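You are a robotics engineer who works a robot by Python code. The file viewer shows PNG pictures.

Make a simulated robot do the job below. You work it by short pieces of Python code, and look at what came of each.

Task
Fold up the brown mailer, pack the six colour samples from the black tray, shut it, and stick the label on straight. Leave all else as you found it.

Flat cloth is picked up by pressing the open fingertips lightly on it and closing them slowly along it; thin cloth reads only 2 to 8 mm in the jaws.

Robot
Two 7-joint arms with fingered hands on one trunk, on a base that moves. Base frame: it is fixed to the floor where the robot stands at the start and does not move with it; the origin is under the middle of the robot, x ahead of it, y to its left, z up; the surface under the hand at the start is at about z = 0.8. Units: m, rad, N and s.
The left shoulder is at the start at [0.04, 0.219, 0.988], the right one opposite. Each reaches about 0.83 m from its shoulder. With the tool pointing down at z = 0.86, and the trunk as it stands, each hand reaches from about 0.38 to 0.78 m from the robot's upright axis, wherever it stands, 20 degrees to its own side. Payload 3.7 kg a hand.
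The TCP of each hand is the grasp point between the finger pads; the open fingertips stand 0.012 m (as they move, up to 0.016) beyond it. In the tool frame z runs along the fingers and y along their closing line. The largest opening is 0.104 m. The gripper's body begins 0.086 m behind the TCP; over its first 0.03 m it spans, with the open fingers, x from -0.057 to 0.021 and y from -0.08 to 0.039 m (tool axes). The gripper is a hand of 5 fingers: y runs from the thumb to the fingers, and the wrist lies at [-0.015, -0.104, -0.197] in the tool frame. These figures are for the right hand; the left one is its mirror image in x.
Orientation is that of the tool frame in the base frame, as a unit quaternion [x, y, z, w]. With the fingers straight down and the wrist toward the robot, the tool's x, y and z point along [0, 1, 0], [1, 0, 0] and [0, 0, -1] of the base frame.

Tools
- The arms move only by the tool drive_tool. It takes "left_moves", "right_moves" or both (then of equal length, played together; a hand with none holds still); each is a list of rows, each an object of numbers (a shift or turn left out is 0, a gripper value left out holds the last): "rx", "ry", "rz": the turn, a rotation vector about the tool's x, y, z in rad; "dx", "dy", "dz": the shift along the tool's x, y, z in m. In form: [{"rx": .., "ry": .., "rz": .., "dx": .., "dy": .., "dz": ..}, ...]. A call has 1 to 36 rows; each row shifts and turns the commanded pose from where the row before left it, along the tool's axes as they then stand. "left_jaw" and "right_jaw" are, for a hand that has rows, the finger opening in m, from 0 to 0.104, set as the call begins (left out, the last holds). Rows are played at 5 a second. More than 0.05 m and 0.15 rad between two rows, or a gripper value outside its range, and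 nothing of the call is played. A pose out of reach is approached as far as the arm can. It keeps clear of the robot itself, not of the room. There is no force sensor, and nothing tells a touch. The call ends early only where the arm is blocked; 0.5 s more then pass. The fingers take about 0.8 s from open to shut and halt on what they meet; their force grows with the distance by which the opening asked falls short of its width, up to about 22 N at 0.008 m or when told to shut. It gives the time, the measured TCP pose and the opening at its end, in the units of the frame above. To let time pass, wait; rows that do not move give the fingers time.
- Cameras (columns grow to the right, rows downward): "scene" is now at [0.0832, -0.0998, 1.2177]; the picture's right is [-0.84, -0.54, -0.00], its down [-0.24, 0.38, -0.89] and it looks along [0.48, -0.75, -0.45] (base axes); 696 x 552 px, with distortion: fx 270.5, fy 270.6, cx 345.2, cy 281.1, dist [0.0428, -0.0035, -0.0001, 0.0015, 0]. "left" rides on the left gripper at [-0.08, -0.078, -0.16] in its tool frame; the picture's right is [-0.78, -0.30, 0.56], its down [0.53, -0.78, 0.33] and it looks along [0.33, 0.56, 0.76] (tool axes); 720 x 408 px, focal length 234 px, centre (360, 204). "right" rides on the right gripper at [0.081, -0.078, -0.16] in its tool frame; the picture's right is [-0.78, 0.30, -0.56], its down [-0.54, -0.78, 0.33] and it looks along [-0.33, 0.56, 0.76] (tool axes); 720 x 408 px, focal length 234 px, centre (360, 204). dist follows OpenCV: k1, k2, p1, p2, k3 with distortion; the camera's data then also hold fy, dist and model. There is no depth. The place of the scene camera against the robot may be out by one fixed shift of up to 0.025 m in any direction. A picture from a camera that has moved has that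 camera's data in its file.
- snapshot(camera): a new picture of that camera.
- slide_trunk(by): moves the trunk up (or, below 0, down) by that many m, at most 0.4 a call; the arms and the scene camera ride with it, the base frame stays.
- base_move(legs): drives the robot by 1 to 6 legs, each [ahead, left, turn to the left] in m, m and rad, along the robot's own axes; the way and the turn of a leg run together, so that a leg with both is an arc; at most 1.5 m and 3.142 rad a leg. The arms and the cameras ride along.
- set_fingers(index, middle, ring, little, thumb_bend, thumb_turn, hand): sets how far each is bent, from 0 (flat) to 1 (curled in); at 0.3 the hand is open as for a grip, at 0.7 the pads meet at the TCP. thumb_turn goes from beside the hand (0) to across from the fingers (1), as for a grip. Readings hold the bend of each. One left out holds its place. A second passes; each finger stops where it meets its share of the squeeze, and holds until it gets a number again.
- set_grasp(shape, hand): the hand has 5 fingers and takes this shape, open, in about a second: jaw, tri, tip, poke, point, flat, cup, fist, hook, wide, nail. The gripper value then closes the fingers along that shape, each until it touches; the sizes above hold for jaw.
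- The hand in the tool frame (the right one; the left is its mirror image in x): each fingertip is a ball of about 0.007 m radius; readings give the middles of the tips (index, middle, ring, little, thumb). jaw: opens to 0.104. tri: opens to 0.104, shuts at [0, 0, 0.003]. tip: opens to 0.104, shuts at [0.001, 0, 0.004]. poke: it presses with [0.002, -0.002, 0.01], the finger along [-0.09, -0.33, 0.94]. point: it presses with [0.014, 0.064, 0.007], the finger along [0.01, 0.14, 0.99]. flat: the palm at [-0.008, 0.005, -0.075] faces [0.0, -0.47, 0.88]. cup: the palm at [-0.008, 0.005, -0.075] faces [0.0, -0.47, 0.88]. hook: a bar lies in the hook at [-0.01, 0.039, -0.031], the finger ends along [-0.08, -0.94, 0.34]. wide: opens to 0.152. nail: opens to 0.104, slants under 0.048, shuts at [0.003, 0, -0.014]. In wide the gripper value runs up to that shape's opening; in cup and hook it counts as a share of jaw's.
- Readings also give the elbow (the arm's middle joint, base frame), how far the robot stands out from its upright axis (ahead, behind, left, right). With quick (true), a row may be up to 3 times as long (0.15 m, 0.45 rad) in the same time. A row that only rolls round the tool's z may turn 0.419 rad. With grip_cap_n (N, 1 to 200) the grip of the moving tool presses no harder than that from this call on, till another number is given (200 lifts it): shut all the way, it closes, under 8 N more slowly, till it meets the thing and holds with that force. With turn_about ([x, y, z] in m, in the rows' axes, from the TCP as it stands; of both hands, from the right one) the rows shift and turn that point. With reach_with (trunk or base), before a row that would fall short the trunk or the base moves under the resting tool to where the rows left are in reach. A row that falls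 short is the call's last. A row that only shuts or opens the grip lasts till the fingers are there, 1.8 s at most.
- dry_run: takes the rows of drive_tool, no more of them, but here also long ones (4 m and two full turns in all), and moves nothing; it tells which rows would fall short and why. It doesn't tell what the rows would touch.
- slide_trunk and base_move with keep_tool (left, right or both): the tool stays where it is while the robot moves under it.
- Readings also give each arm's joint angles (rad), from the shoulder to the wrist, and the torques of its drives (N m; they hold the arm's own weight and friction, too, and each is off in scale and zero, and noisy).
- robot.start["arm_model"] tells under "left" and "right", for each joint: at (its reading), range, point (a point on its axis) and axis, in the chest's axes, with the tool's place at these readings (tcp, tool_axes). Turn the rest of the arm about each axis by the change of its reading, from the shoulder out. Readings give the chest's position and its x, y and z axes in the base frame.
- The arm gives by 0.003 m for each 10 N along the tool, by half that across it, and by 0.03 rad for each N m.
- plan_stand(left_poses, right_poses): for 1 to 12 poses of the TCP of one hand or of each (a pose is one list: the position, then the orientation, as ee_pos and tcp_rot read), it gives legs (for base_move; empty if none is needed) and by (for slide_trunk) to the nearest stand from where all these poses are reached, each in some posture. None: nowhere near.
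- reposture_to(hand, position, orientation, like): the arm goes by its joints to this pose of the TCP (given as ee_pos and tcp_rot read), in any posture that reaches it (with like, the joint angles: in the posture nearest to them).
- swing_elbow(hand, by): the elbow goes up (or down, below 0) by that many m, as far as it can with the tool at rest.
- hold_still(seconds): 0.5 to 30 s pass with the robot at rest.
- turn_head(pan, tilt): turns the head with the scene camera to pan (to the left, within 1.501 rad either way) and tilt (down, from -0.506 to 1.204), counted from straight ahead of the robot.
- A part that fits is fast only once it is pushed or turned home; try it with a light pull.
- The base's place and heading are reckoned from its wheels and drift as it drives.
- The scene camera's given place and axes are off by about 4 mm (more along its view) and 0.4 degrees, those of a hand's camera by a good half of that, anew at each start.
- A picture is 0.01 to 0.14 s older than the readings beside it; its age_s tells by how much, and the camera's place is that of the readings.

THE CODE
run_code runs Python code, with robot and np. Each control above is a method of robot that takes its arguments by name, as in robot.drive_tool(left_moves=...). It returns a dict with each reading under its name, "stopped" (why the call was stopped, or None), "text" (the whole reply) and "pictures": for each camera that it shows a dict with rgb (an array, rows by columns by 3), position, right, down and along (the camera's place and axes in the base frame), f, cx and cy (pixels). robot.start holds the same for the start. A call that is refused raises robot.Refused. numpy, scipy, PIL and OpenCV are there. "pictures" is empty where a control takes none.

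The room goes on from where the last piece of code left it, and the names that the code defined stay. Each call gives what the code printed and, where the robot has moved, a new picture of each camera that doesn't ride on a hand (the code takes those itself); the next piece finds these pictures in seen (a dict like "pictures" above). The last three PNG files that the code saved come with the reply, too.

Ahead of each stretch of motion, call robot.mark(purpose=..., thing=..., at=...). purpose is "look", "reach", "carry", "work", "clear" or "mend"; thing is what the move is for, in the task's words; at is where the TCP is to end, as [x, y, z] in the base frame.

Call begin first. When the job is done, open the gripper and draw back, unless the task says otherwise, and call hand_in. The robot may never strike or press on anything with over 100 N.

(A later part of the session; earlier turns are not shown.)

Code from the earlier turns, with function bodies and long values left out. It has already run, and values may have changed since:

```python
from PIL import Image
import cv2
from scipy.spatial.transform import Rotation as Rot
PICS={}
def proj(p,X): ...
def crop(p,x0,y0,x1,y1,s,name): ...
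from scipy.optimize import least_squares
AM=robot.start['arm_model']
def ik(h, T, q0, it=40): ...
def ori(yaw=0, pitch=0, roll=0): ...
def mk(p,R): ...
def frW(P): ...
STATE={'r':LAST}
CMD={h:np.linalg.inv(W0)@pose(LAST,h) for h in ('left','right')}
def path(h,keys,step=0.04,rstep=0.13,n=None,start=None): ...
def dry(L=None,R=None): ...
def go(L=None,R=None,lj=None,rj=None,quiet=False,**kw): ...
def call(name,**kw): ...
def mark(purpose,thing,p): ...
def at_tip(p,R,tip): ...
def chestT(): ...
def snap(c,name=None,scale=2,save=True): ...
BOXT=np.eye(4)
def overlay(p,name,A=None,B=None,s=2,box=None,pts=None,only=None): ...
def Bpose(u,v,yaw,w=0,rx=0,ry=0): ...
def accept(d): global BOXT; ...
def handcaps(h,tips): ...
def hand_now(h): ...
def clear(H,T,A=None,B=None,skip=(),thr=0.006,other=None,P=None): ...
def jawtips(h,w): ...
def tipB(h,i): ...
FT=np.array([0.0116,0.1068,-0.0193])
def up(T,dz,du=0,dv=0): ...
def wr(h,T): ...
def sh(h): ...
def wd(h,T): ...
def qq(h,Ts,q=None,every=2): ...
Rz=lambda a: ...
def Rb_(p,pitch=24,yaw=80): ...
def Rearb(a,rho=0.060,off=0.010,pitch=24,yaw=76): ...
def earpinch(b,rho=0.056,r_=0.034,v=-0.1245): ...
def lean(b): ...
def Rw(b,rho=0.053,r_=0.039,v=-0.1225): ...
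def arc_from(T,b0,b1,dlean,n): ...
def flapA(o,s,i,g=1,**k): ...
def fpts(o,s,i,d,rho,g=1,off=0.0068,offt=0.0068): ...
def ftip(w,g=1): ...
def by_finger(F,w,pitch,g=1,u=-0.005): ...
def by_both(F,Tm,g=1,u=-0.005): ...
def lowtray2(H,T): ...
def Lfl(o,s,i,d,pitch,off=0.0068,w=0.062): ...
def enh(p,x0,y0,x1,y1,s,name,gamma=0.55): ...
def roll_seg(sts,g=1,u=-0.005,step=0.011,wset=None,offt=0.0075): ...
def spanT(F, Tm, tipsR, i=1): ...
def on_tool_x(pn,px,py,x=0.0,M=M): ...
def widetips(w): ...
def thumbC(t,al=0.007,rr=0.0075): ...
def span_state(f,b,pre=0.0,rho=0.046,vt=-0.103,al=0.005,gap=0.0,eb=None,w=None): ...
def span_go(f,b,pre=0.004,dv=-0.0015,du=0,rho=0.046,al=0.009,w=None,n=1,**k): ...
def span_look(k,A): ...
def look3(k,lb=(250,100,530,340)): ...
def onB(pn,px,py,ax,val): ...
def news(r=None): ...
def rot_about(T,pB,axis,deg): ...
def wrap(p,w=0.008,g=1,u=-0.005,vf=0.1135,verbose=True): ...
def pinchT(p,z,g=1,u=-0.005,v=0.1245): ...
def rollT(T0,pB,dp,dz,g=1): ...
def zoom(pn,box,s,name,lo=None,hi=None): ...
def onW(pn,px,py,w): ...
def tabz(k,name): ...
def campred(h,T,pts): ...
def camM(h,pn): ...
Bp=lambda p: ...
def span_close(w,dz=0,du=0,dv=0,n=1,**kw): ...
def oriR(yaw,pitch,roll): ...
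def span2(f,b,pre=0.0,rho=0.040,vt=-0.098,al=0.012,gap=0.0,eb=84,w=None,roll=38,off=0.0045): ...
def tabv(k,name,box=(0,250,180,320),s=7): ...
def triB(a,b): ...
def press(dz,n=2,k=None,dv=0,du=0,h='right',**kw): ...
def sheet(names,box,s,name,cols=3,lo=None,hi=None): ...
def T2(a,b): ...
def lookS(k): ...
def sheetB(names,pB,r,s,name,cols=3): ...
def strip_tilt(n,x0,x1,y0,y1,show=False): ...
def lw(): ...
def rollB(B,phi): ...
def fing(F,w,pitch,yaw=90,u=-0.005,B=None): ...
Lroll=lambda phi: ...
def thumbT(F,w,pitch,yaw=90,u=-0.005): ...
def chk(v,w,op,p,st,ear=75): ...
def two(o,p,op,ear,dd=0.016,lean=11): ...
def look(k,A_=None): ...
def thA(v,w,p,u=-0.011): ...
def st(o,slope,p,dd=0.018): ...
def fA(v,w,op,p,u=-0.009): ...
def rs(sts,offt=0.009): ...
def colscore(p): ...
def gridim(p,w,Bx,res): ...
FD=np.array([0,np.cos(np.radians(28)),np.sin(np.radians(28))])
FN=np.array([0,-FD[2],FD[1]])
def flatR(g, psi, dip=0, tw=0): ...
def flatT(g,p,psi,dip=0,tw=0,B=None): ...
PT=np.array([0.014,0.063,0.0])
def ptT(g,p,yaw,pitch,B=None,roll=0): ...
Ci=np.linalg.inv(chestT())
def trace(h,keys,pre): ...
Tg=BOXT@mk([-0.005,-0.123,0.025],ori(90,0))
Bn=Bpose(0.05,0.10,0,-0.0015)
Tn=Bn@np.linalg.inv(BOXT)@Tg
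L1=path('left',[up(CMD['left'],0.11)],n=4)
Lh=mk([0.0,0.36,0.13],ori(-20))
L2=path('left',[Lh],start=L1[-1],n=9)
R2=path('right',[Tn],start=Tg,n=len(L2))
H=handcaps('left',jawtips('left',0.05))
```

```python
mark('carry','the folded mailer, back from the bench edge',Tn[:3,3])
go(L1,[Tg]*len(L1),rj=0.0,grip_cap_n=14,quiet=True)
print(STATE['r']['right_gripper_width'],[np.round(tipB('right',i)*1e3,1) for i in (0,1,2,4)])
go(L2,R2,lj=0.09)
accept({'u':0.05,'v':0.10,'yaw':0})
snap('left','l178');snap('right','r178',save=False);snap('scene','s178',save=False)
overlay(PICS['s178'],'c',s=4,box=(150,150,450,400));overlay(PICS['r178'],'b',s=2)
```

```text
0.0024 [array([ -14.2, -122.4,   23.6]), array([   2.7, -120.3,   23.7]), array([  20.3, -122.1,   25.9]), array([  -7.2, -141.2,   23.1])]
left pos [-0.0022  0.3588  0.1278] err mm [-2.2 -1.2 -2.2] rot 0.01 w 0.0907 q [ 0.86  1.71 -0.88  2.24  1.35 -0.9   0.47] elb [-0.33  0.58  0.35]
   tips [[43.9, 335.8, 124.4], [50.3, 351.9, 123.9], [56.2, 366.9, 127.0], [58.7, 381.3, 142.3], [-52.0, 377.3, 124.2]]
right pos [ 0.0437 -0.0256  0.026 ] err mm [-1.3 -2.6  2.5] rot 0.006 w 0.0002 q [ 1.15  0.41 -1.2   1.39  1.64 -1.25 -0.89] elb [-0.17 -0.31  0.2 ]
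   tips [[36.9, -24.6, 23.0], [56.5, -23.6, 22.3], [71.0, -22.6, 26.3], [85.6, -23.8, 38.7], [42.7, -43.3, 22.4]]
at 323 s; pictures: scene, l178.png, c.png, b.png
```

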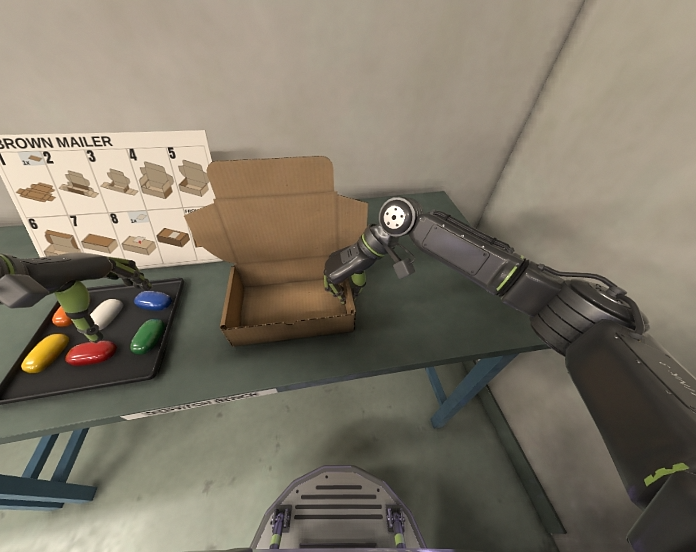

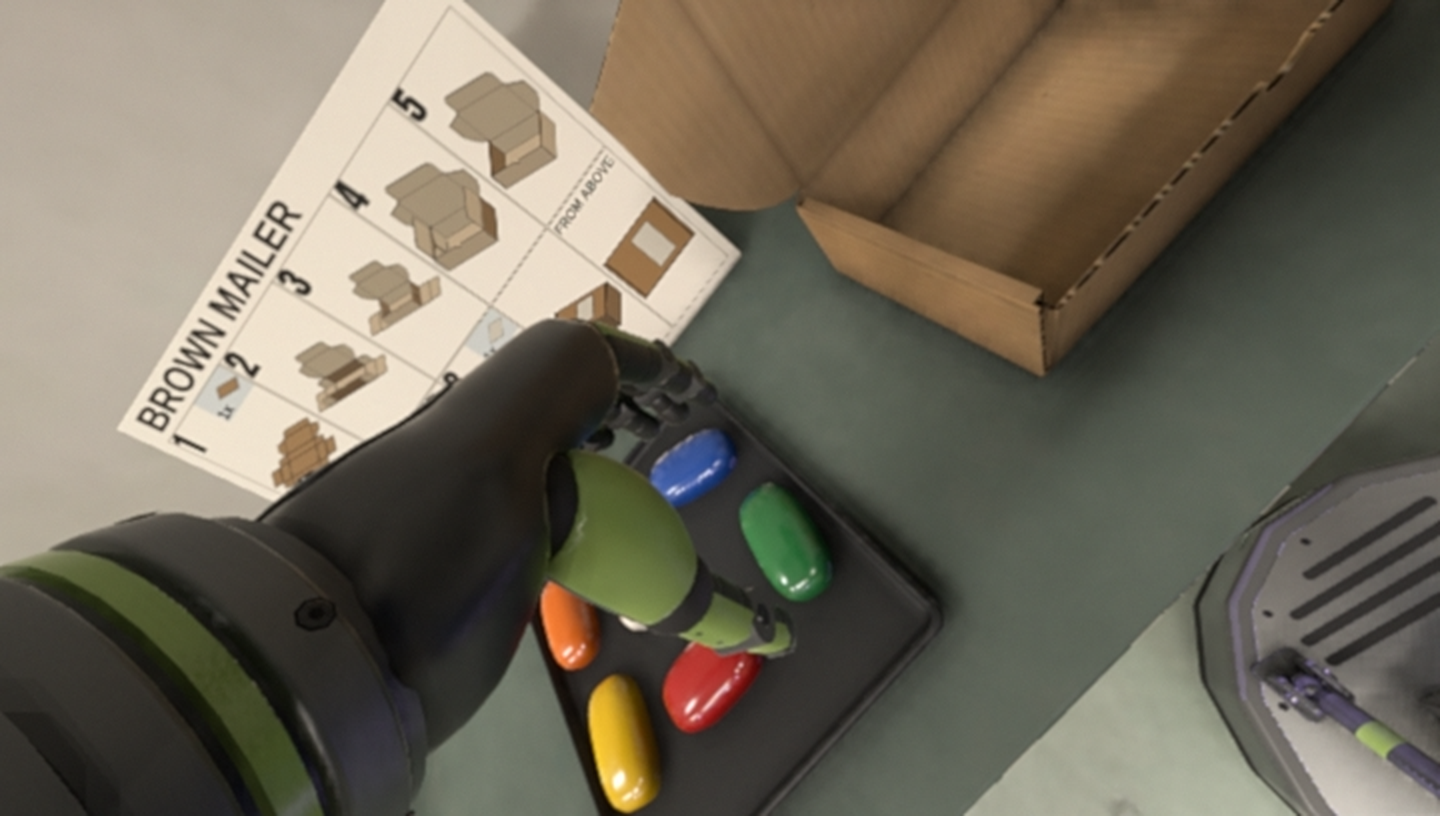

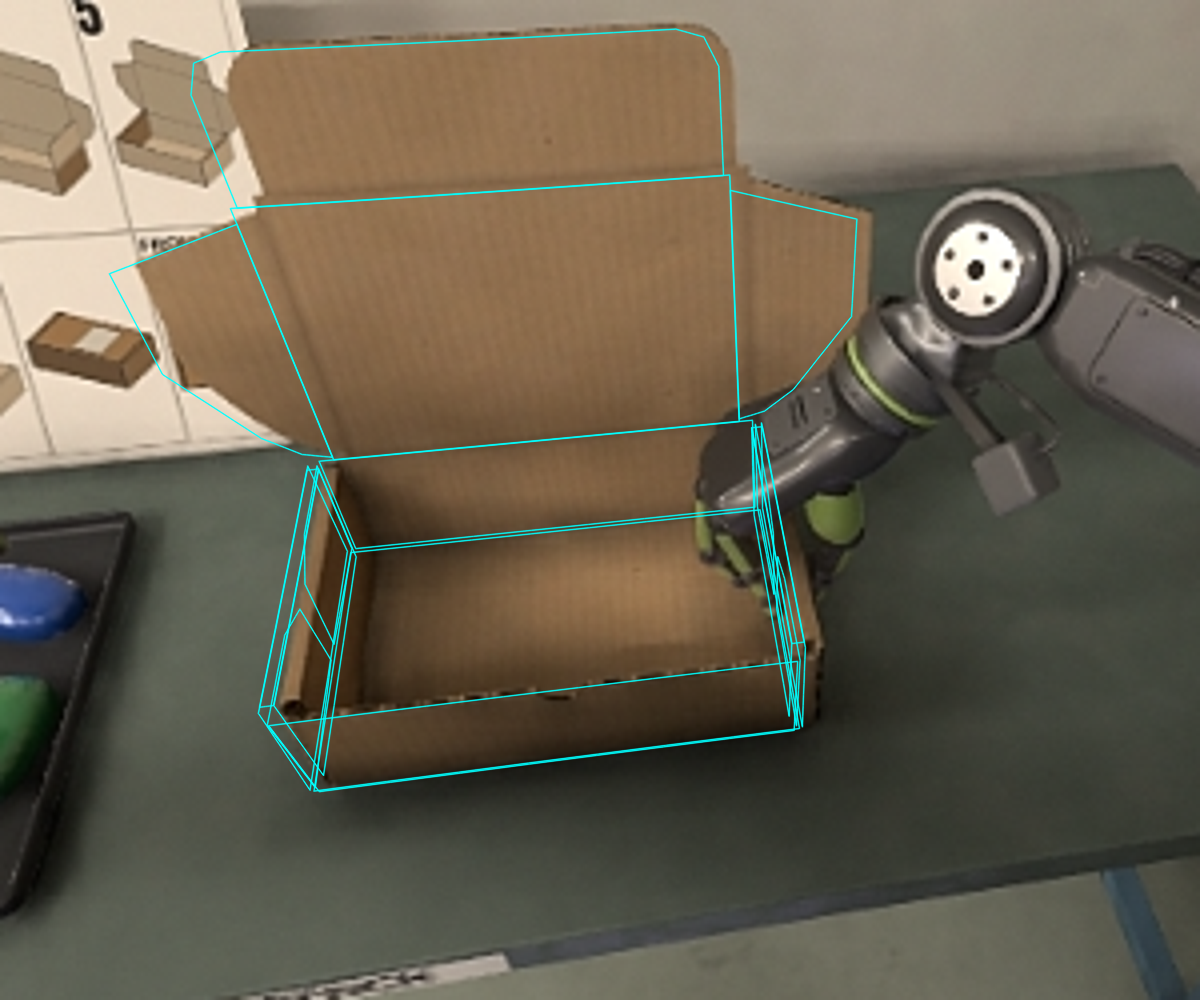

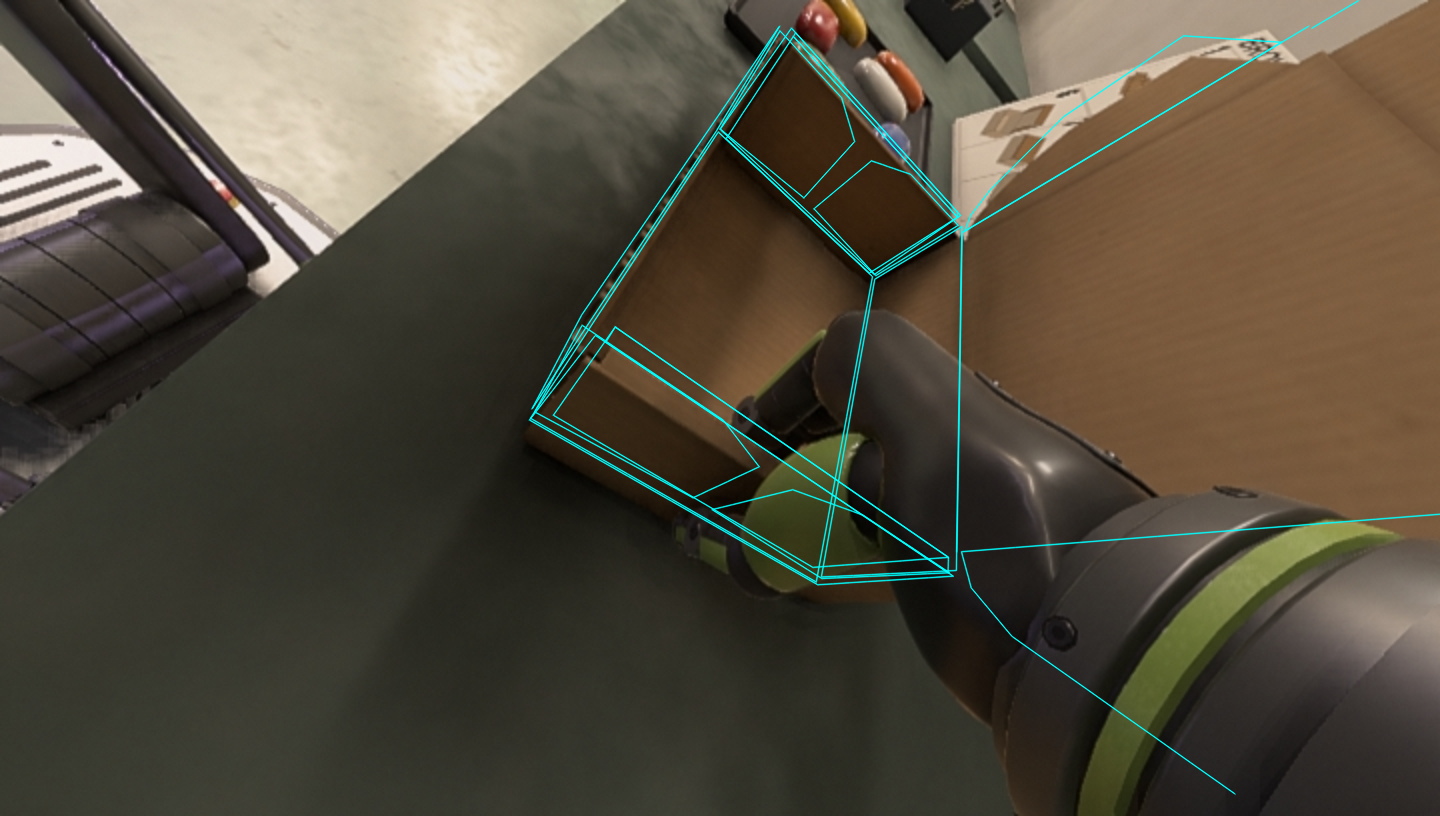

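```python
SAM={'green':[0.018,0.388,-10],'red':[-0.005,0.480,92],'yellow':[0.010,0.561,-7],'orange':[0.109,0.565,-2],'white':[0.087,0.494,-12],'blue':[0.111,0.406,73]}
SD=[0.038,0.022,0.012,0.013,3.0,2.5]  # a,b,c,w,n_plan,n_vert
def spts(s,D=None,n=48,m=13):
    a,b,c,w,n1,n2=D or SD;t=np.linspace(0,2*np.pi,n,endpoint=False);e=np.linspace(-np.pi/2,np.pi/2,m)
    sp=lambda x,p:np.sign(x)*np.abs(x)**(2/p)
    X=np.stack([np.outer(sp(np.cos(e),n2),a*sp(np.cos(t),n1)).ravel(),np.outer(sp(np.cos(e),n2),b*sp(np.sin(t),n1)).ravel(),np.repeat(c*sp(np.sin(e),n2),n)],1)
    return X@Rot.from_euler('z',s[2],degrees=True).as_matrix().T+[s[0],s[1],w]
def sil(p,s,D=None):
    uv=proj(p,frW(spts(s,D)));return cv2.convexHull(uv.astype(np.float32))[:,0]
def showS(pn,box,s,name,S=None):
    p=PICS[pn];im=np.array(crop(p,*box,s,name))
    for k,x in (S or SAM).items():cv2.polylines(im,[np.round((sil(p,x)+0.5-box[:2])*s*8).astype(np.int32)],True,(0,255,255),1,cv2.LINE_AA,3)
    Image.fromarray(im).save(name+'.png')
showS('l178',(250,180,490,408),5,'a');showS('s178',(0,265,200,410),6,'b');showS('l0',(350,60,720,350),4,'c')
```

```text
at 323 s; pictures: a.png, b.png, c.png
```

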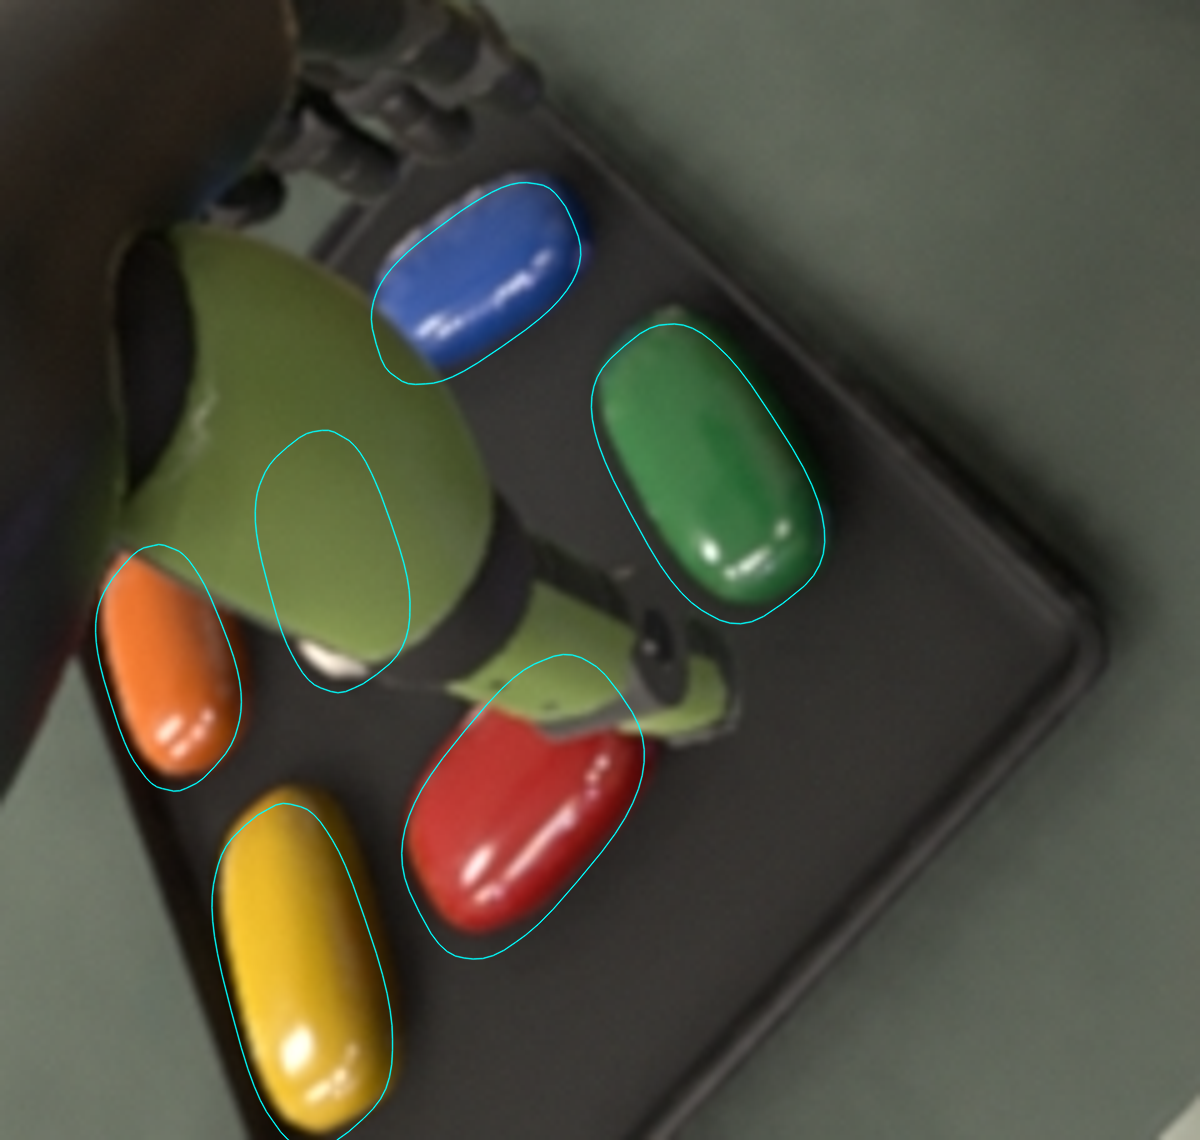

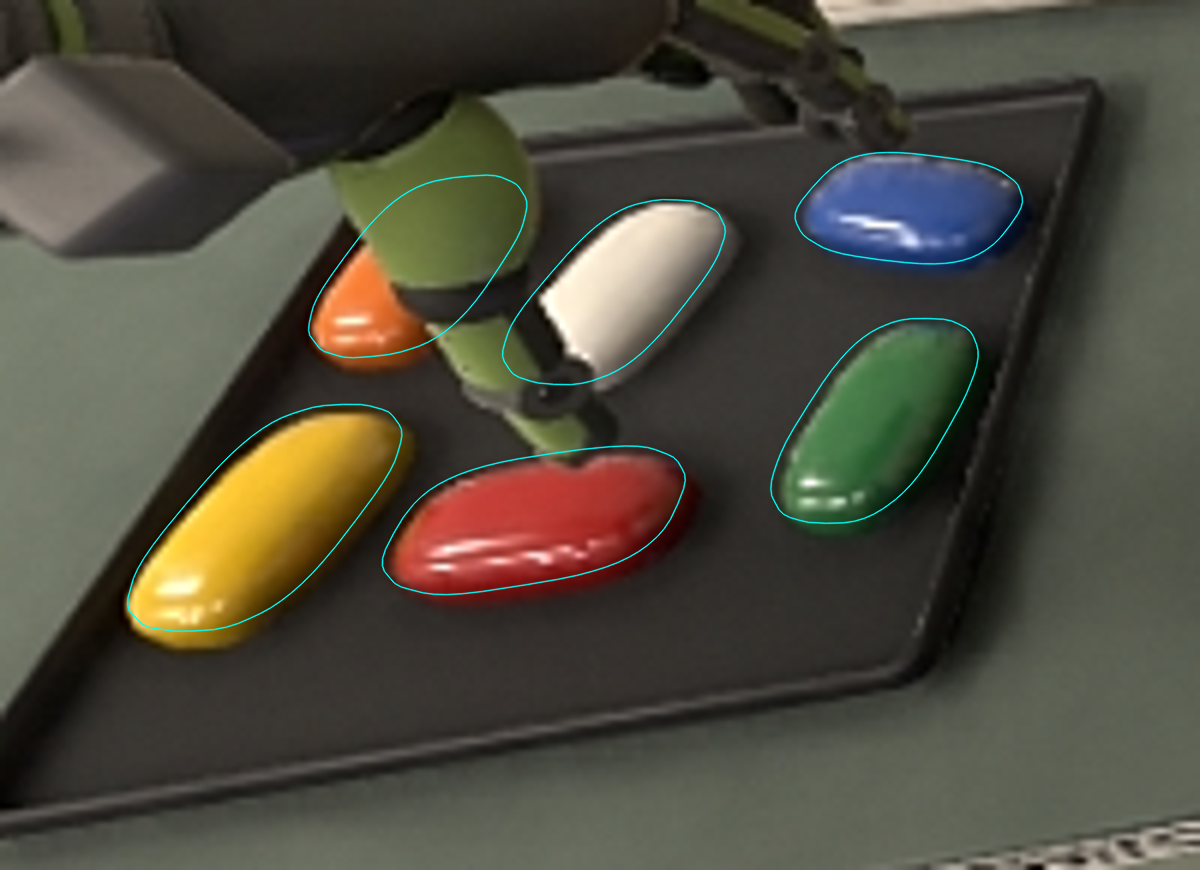

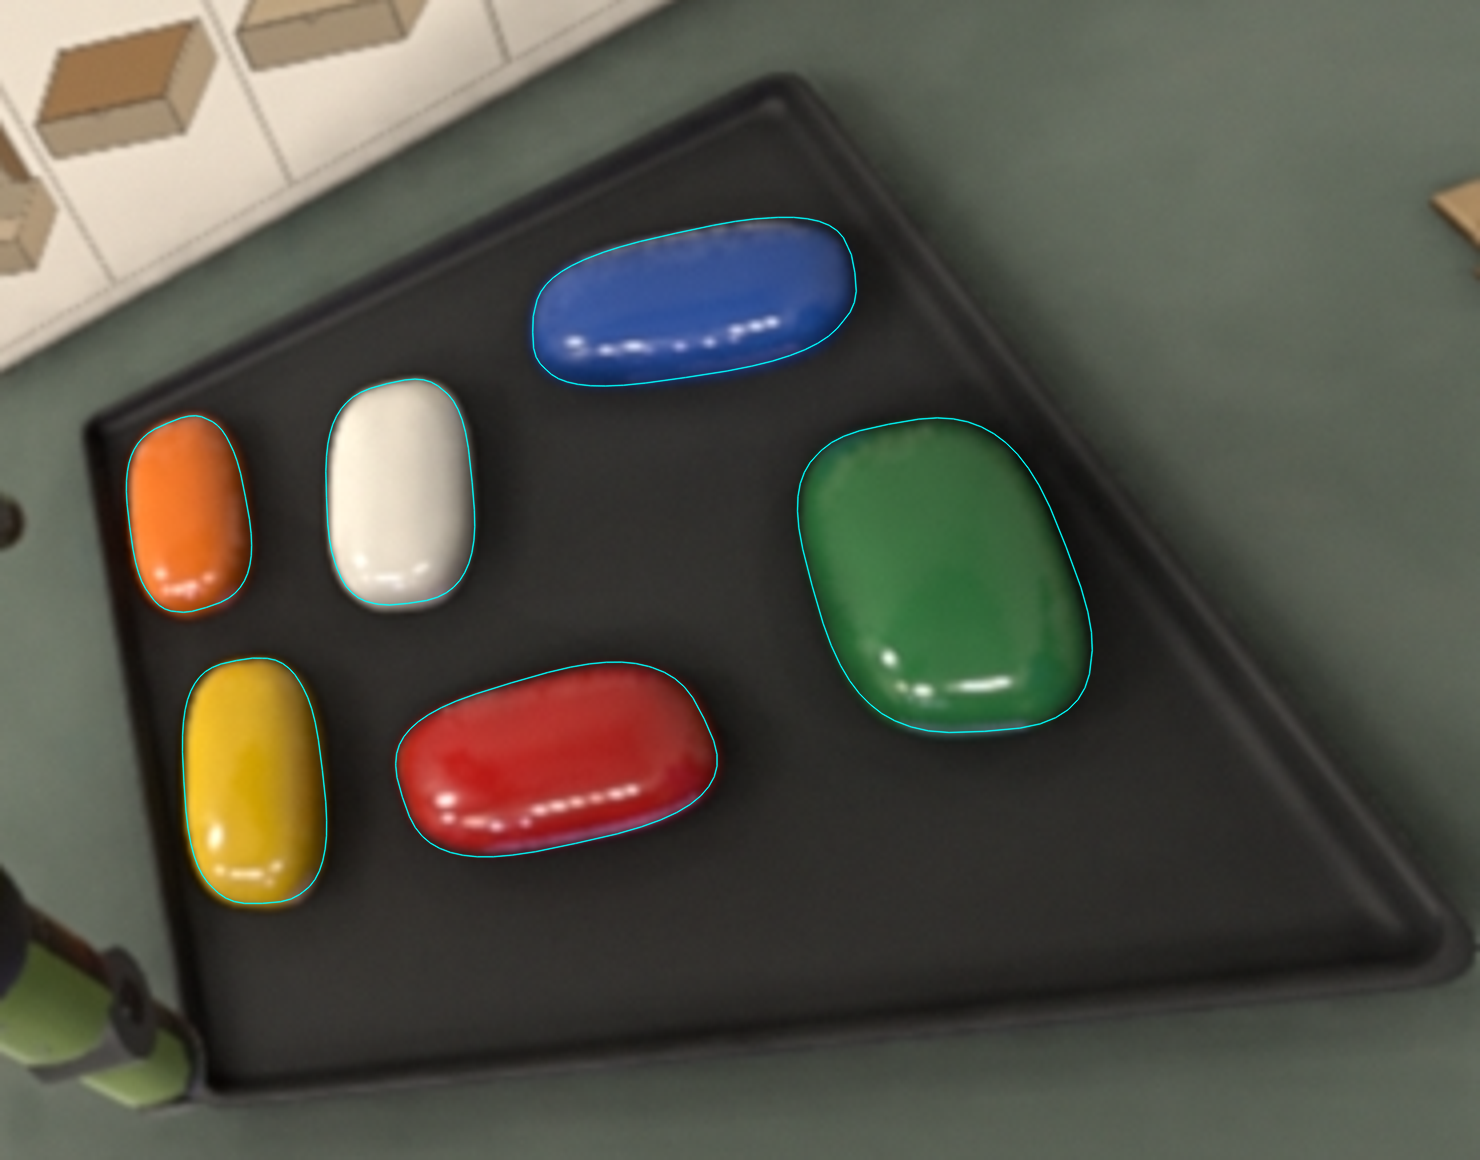

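```python
from scipy.ndimage import map_coordinates
def chroma(p,k):
    im=p['rgb'].astype(float);r,g,b=im[...,0],im[...,1],im[...,2]
    return {'green':g-(r+b)/2,'red':r-(g+b)/2,'yellow':r-b,'orange':r-b,'blue':b-r,'white':(r+g+b)/3}[k]
def edgepts(pn,k,s,D=None,rng=5,n=40):
    p=PICS[pn];C=np.sqrt(np.clip(chroma(p,k),0,None)+4);S=sil(p,s,D).astype(float);S=np.vstack([S,S[:1]]);d=np.r_[0,np.cumsum(np.linalg.norm(np.diff(S,axis=0),axis=1))]
    t=np.linspace(0,d[-1],n,endpoint=False);Q=np.stack([np.interp(t,d,S[:,0]),np.interp(t,d,S[:,1])],1);Tn=np.roll(Q,-1,0)-np.roll(Q,1,0);N=np.stack([Tn[:,1],-Tn[:,0]],1);N/=np.linalg.norm(N,axis=1)[:,None]
    if ((Q-Q.mean(0))*N).sum()<0:N=-N
    out=[];x=np.arange(-rng,rng+.01,0.25);G=p['rgb'].astype(float).mean(2)
    for q,nn in zip(Q,N):
        X=q+x[:,None]*nn
        if X.min()<1 or X[:,0].max()>C.shape[1]-2 or X[:,1].max()>C.shape[0]-2:continue
        v=map_coordinates(C,X[:,::-1].T,order=1);gv=map_coordinates(G,X[:,::-1].T,order=1);gr=-np.gradient(v);i=gr.argmax()
        if v[:6].mean()-v[-4:].mean()>1.8 and 2<i<len(x)-3 and gv[-4:].mean()<70:
            w=np.clip(gr[max(0,i-6):i+7],0,None)**2;out.append(q+nn*(x[max(0,i-6):i+7]*w).sum()/w.sum())
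    return np.array(out)
def sdist(S,X):
    S=S.astype(float);A=S;B=np.roll(S,-1,0);T=B-A;L=np.linalg.norm(T,axis=1);ok=L>1e-6;A,T,L=A[ok],T[ok],L[ok];N=np.stack([T[:,1],-T[:,0]],1)/L[:,None]
    if ((A-S.mean(0))*N).sum()<0:N=-N
    return np.max(((X[:,None]-A[None])*N[None]).sum(2),axis=1)
ks=list(SAM);pn3=['l178','s178','l0']
x=np.r_[np.array([SAM[k] for k in ks]).ravel(),SD,0,0,0,0]
for it in range(3):
    off=lambda x,pn:{'l178':[0,0,0],'s178':[x[24],x[25],0],'l0':[x[26],x[27],0]}[pn]
    E={(pn,k):edgepts(pn,k,x[3*i:3*i+3]+off(x,pn),list(x[18:24])) for pn in pn3 for i,k in enumerate(ks)}
    def res(x):
        o=[sdist(cv2.convexHull(uv.astype(np.float32),returnPoints=False) is None or uv[cv2.convexHull(uv.astype(np.float32),returnPoints=False)[:,0]],E[pn,k]) for pn in pn3 for i,k in enumerate(ks) if len(E[pn,k]) for uv in [proj(PICS[pn],frW(spts(x[3*i:3*i+3]+off(x,pn),list(x[18:24]))))]]
        return np.concatenate(o+[x[24:26]/0.002,x[26:28]/0.004])
    s=least_squares(res,x,loss='soft_l1',f_scale=0.5,x_scale=[0.002,0.002,2]*6+[0.002]*4+[0.3,0.3]+[0.002]*4,diff_step=None);x=s.x
    print(np.round(x[18:],4),np.abs(s.fun).mean())
SAM={k:list(x[3*i:3*i+3]) for i,k in enumerate(ks)};SD=list(x[18:24]);print({k:np.round(v,4).tolist() for k,v in SAM.items()})
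showS('l178',(250,180,490,408),5,'a')
Image.fromarray(gridim(PICS['l0'],0.012,(-0.09,0.19,0.33,0.62),0.00025)).save('b.png')
```

```text
[ 0.0386  0.0218  0.0105  0.0101  2.896   4.1783 -0.0045  0.0015 -0.0023
  0.0032] 0.38659922157154947
[ 0.0386  0.0217  0.011   0.0103  2.9158  3.9329 -0.0046  0.0015 -0.0022
  0.0034] 0.3683219576592563
[ 0.0386  0.0217  0.011   0.0102  2.9178  3.9642 -0.0046  0.0015 -0.0022
  0.0033] 0.3663251163551454
{'green': [0.0203, 0.3845, -10.4088], 'red': [-0.0026, 0.4761, 89.9737], 'yellow': [0.0119, 0.5584, -11.0474], 'orange': [0.1117, 0.562, -5.3925], 'white': [0.0894, 0.4906, -15.2444], 'blue': [0.1133, 0.403, 69.4631]}
at 323 s; pictures: a.png, b.png
```

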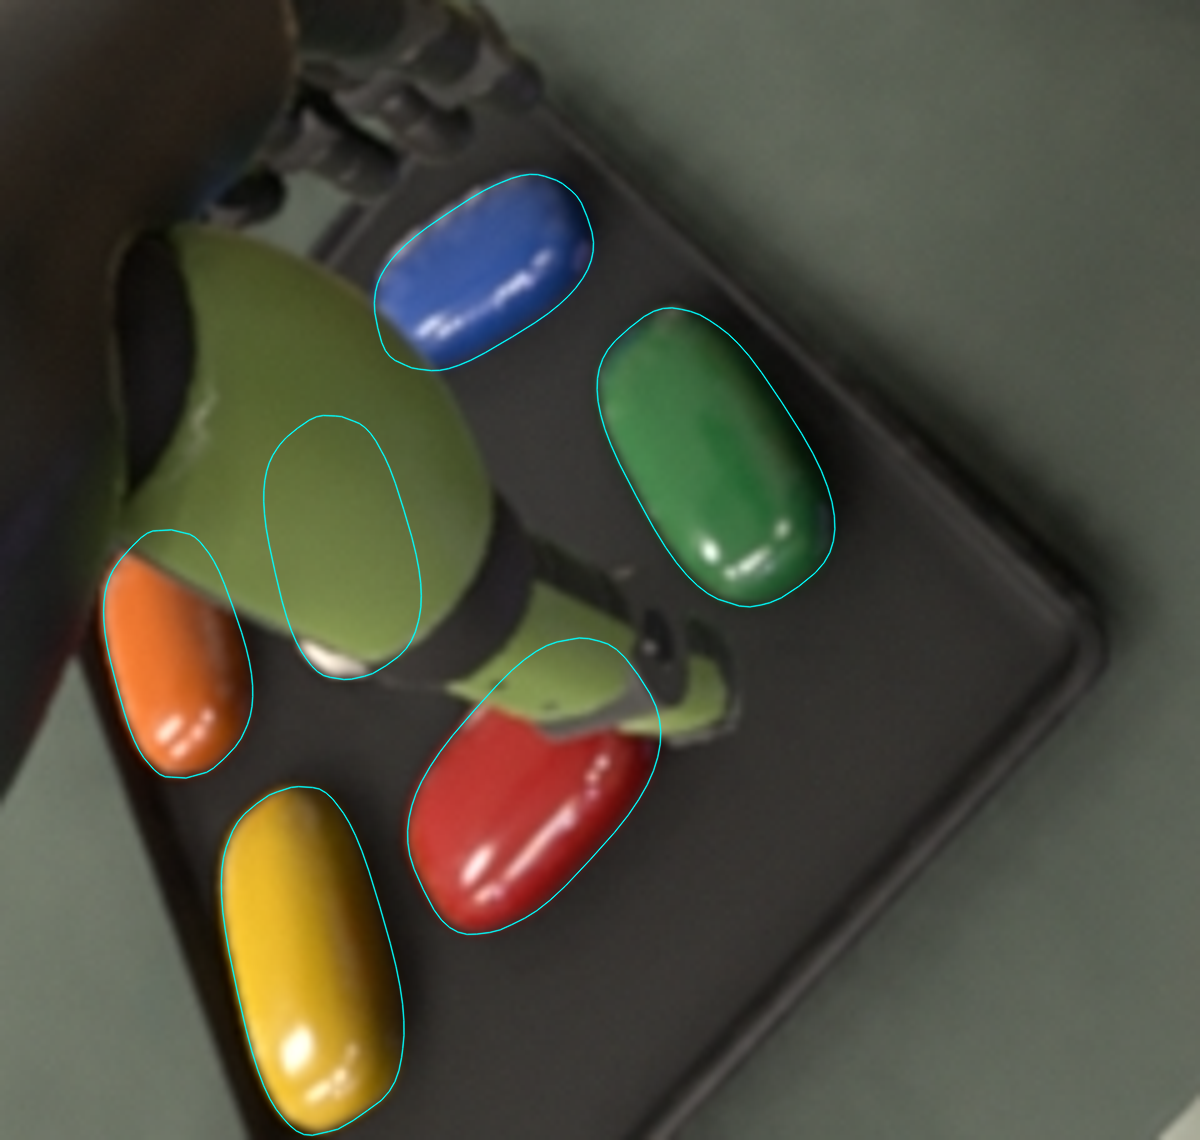

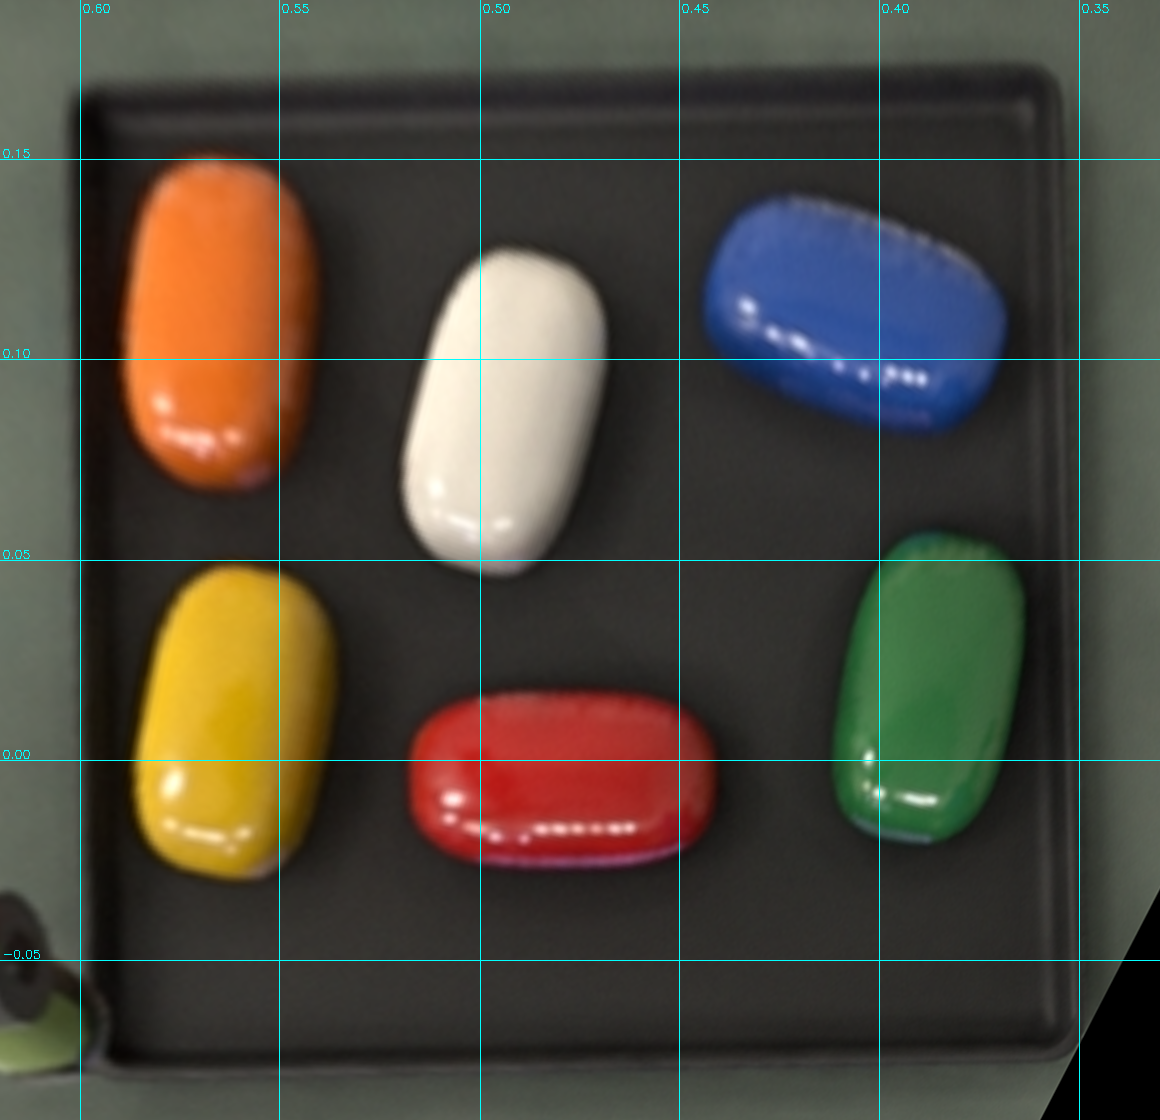

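```python
mark('reach','green colour sample',[SAM['green'][0],SAM['green'][1],0.015])
r=call('set_grasp',shape='tri',hand='left')
print(r['left_gripper_width'],np.array(r['left_fingertips']),r['left_bend'])
snap('left','l179',save=False);snap('right','r179',save=False);snap('scene','s179',save=False)
zoom('s179',(200,240,380,360),7,'a')
```

```text
0.0969 [[-0.0092  0.0582  0.0027]
 [ 0.0095  0.0591  0.0049]
 [ 0.0253 -0.0071 -0.0521]
 [ 0.0376 -0.009  -0.0565]
 [ 0.0004 -0.0601  0.0007]] [0.3, 0.3, 0.93, 0.93, 0.34, 0.97]
at 324 s; pictures: scene, a.png
```

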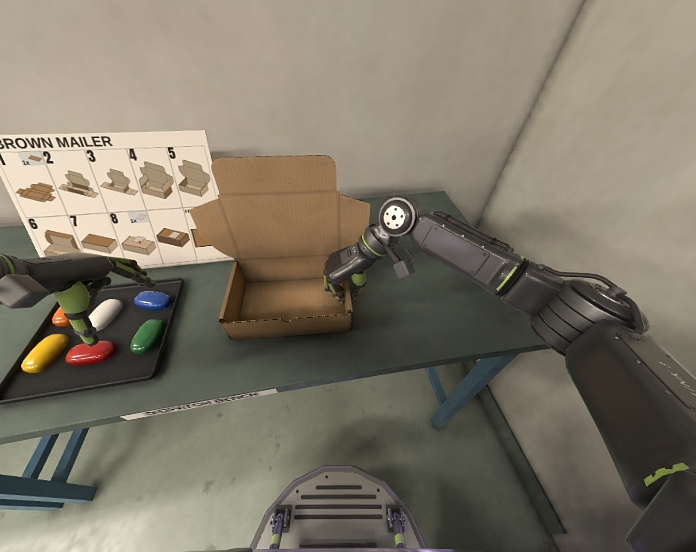

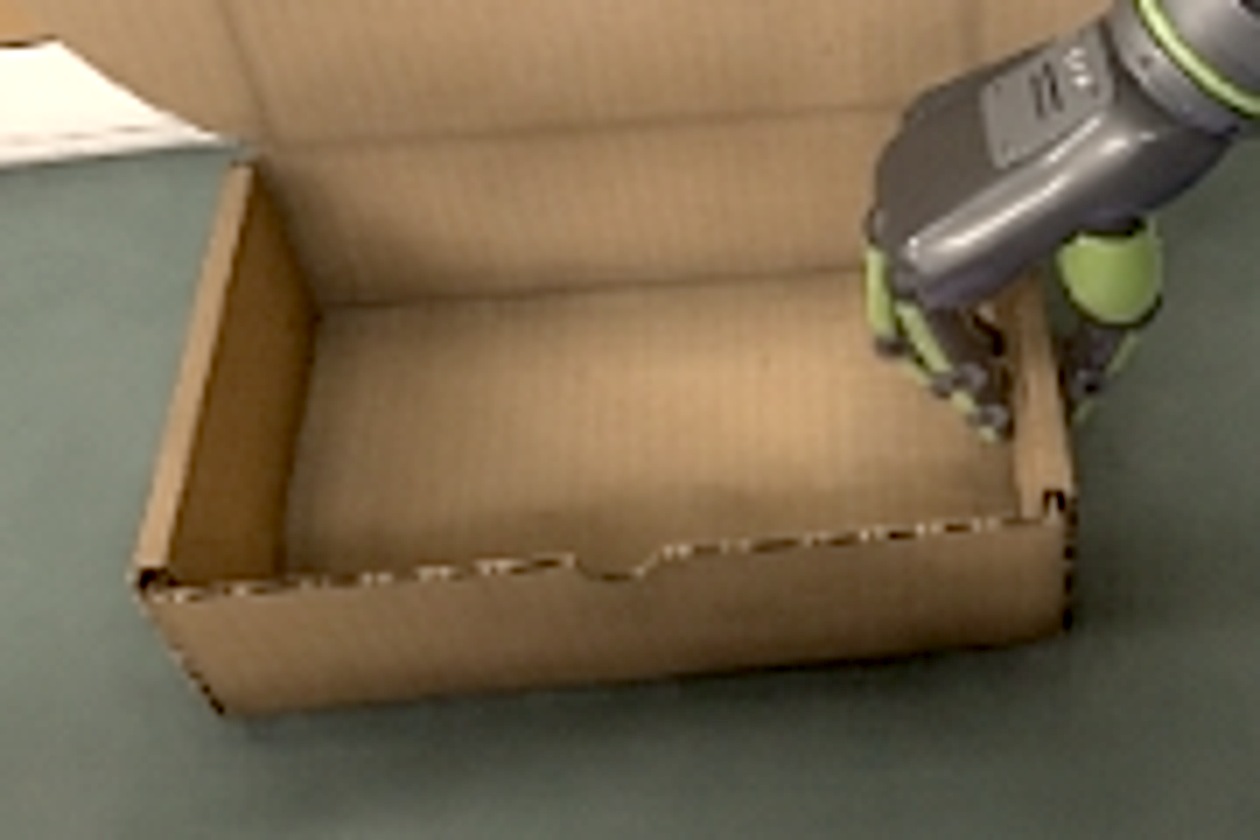

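```python
BIAS=np.array([0.002,0.001,0.002])
def graspT(k,across=False,w=0.0135,d=(0,0)):
    u,v,y=SAM[k];y=y-90 if across else y
    y=(y+135)%180-135
    return mk(np.array([u+d[0],v+d[1],w])+BIAS,ori(y))
G=graspT('green')
L=path('left',[up(G,0.05),up(G,0.02)],step=0.03)+[up(G,0.008),G]
Rpark=ptT(-1,[0.10,-0.235,0.185],55,35)
R=[CMD['right']]+path('right',[up(CMD['right'],0.085),up(CMD['right'],0.10,0,-0.06),Rpark],step=0.04)
H=handcaps('right',jawtips('right',0.04))
print(len(L),len(R),[clear(H,T,thr=0.01) for T in R[1:]])
n=max(len(L),len(R));L=path('left',[up(G,0.05),up(G,0.02)],step=0.03,n=n-2)+[up(G,0.008),G]
mark('reach','green colour sample',G[:3,3])
go(L,R,lj=0.09,rj=0.04)
print(np.array(STATE['r']['left_fingertips']))
snap('left','l180',save=False);snap('right','r180',save=False);snap('scene','s180',save=False)
showS('l180',(250,120,520,408),4,'a');overlay(PICS['s180'],'c',s=4,box=(150,150,450,400));overlay(PICS['r180'],'b',s=2)
```

```text
6 12 [{}, {}, {}, {}, {}, {}, {}, {}, {}, {}, {}]
left pos [0.0209 0.3839 0.0139] err mm [-1.5 -1.6 -1.6] rot 0.009 w 0.0901 q [ 0.68  1.59 -1.07  2.1   0.91 -0.7   0.8 ] elb [-0.3   0.58  0.31]
   tips [[70.8, 365.3, 10.6], [74.0, 383.1, 10.1], [17.9, 410.8, 67.9], [18.8, 421.3, 74.3], [-30.7, 393.6, 10.6]]
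right pos [ 0.1287 -0.189   0.1478] err mm [-3.2 -3.7  0.4] rot 0.008 w 0.0404 q [ 0.96  0.78 -0.75  1.37  2.01 -0.91 -0.97] elb [-0.26 -0.4   0.19]
   tips [[137.9, -166.1, 159.5], [152.0, -176.2, 161.0], [164.8, -186.9, 163.4], [174.0, -200.2, 173.9], [117.1, -206.6, 129.3]]
[[-0.0093  0.0525  0.0036]
 [ 0.0088  0.0524  0.004 ]
 [ 0.0255 -0.0075 -0.0542]
 [ 0.0359 -0.0085 -0.0607]
 [ 0.0002 -0.0525  0.0031]]
at 328 s; pictures: scene, a.png, c.png, b.png
```

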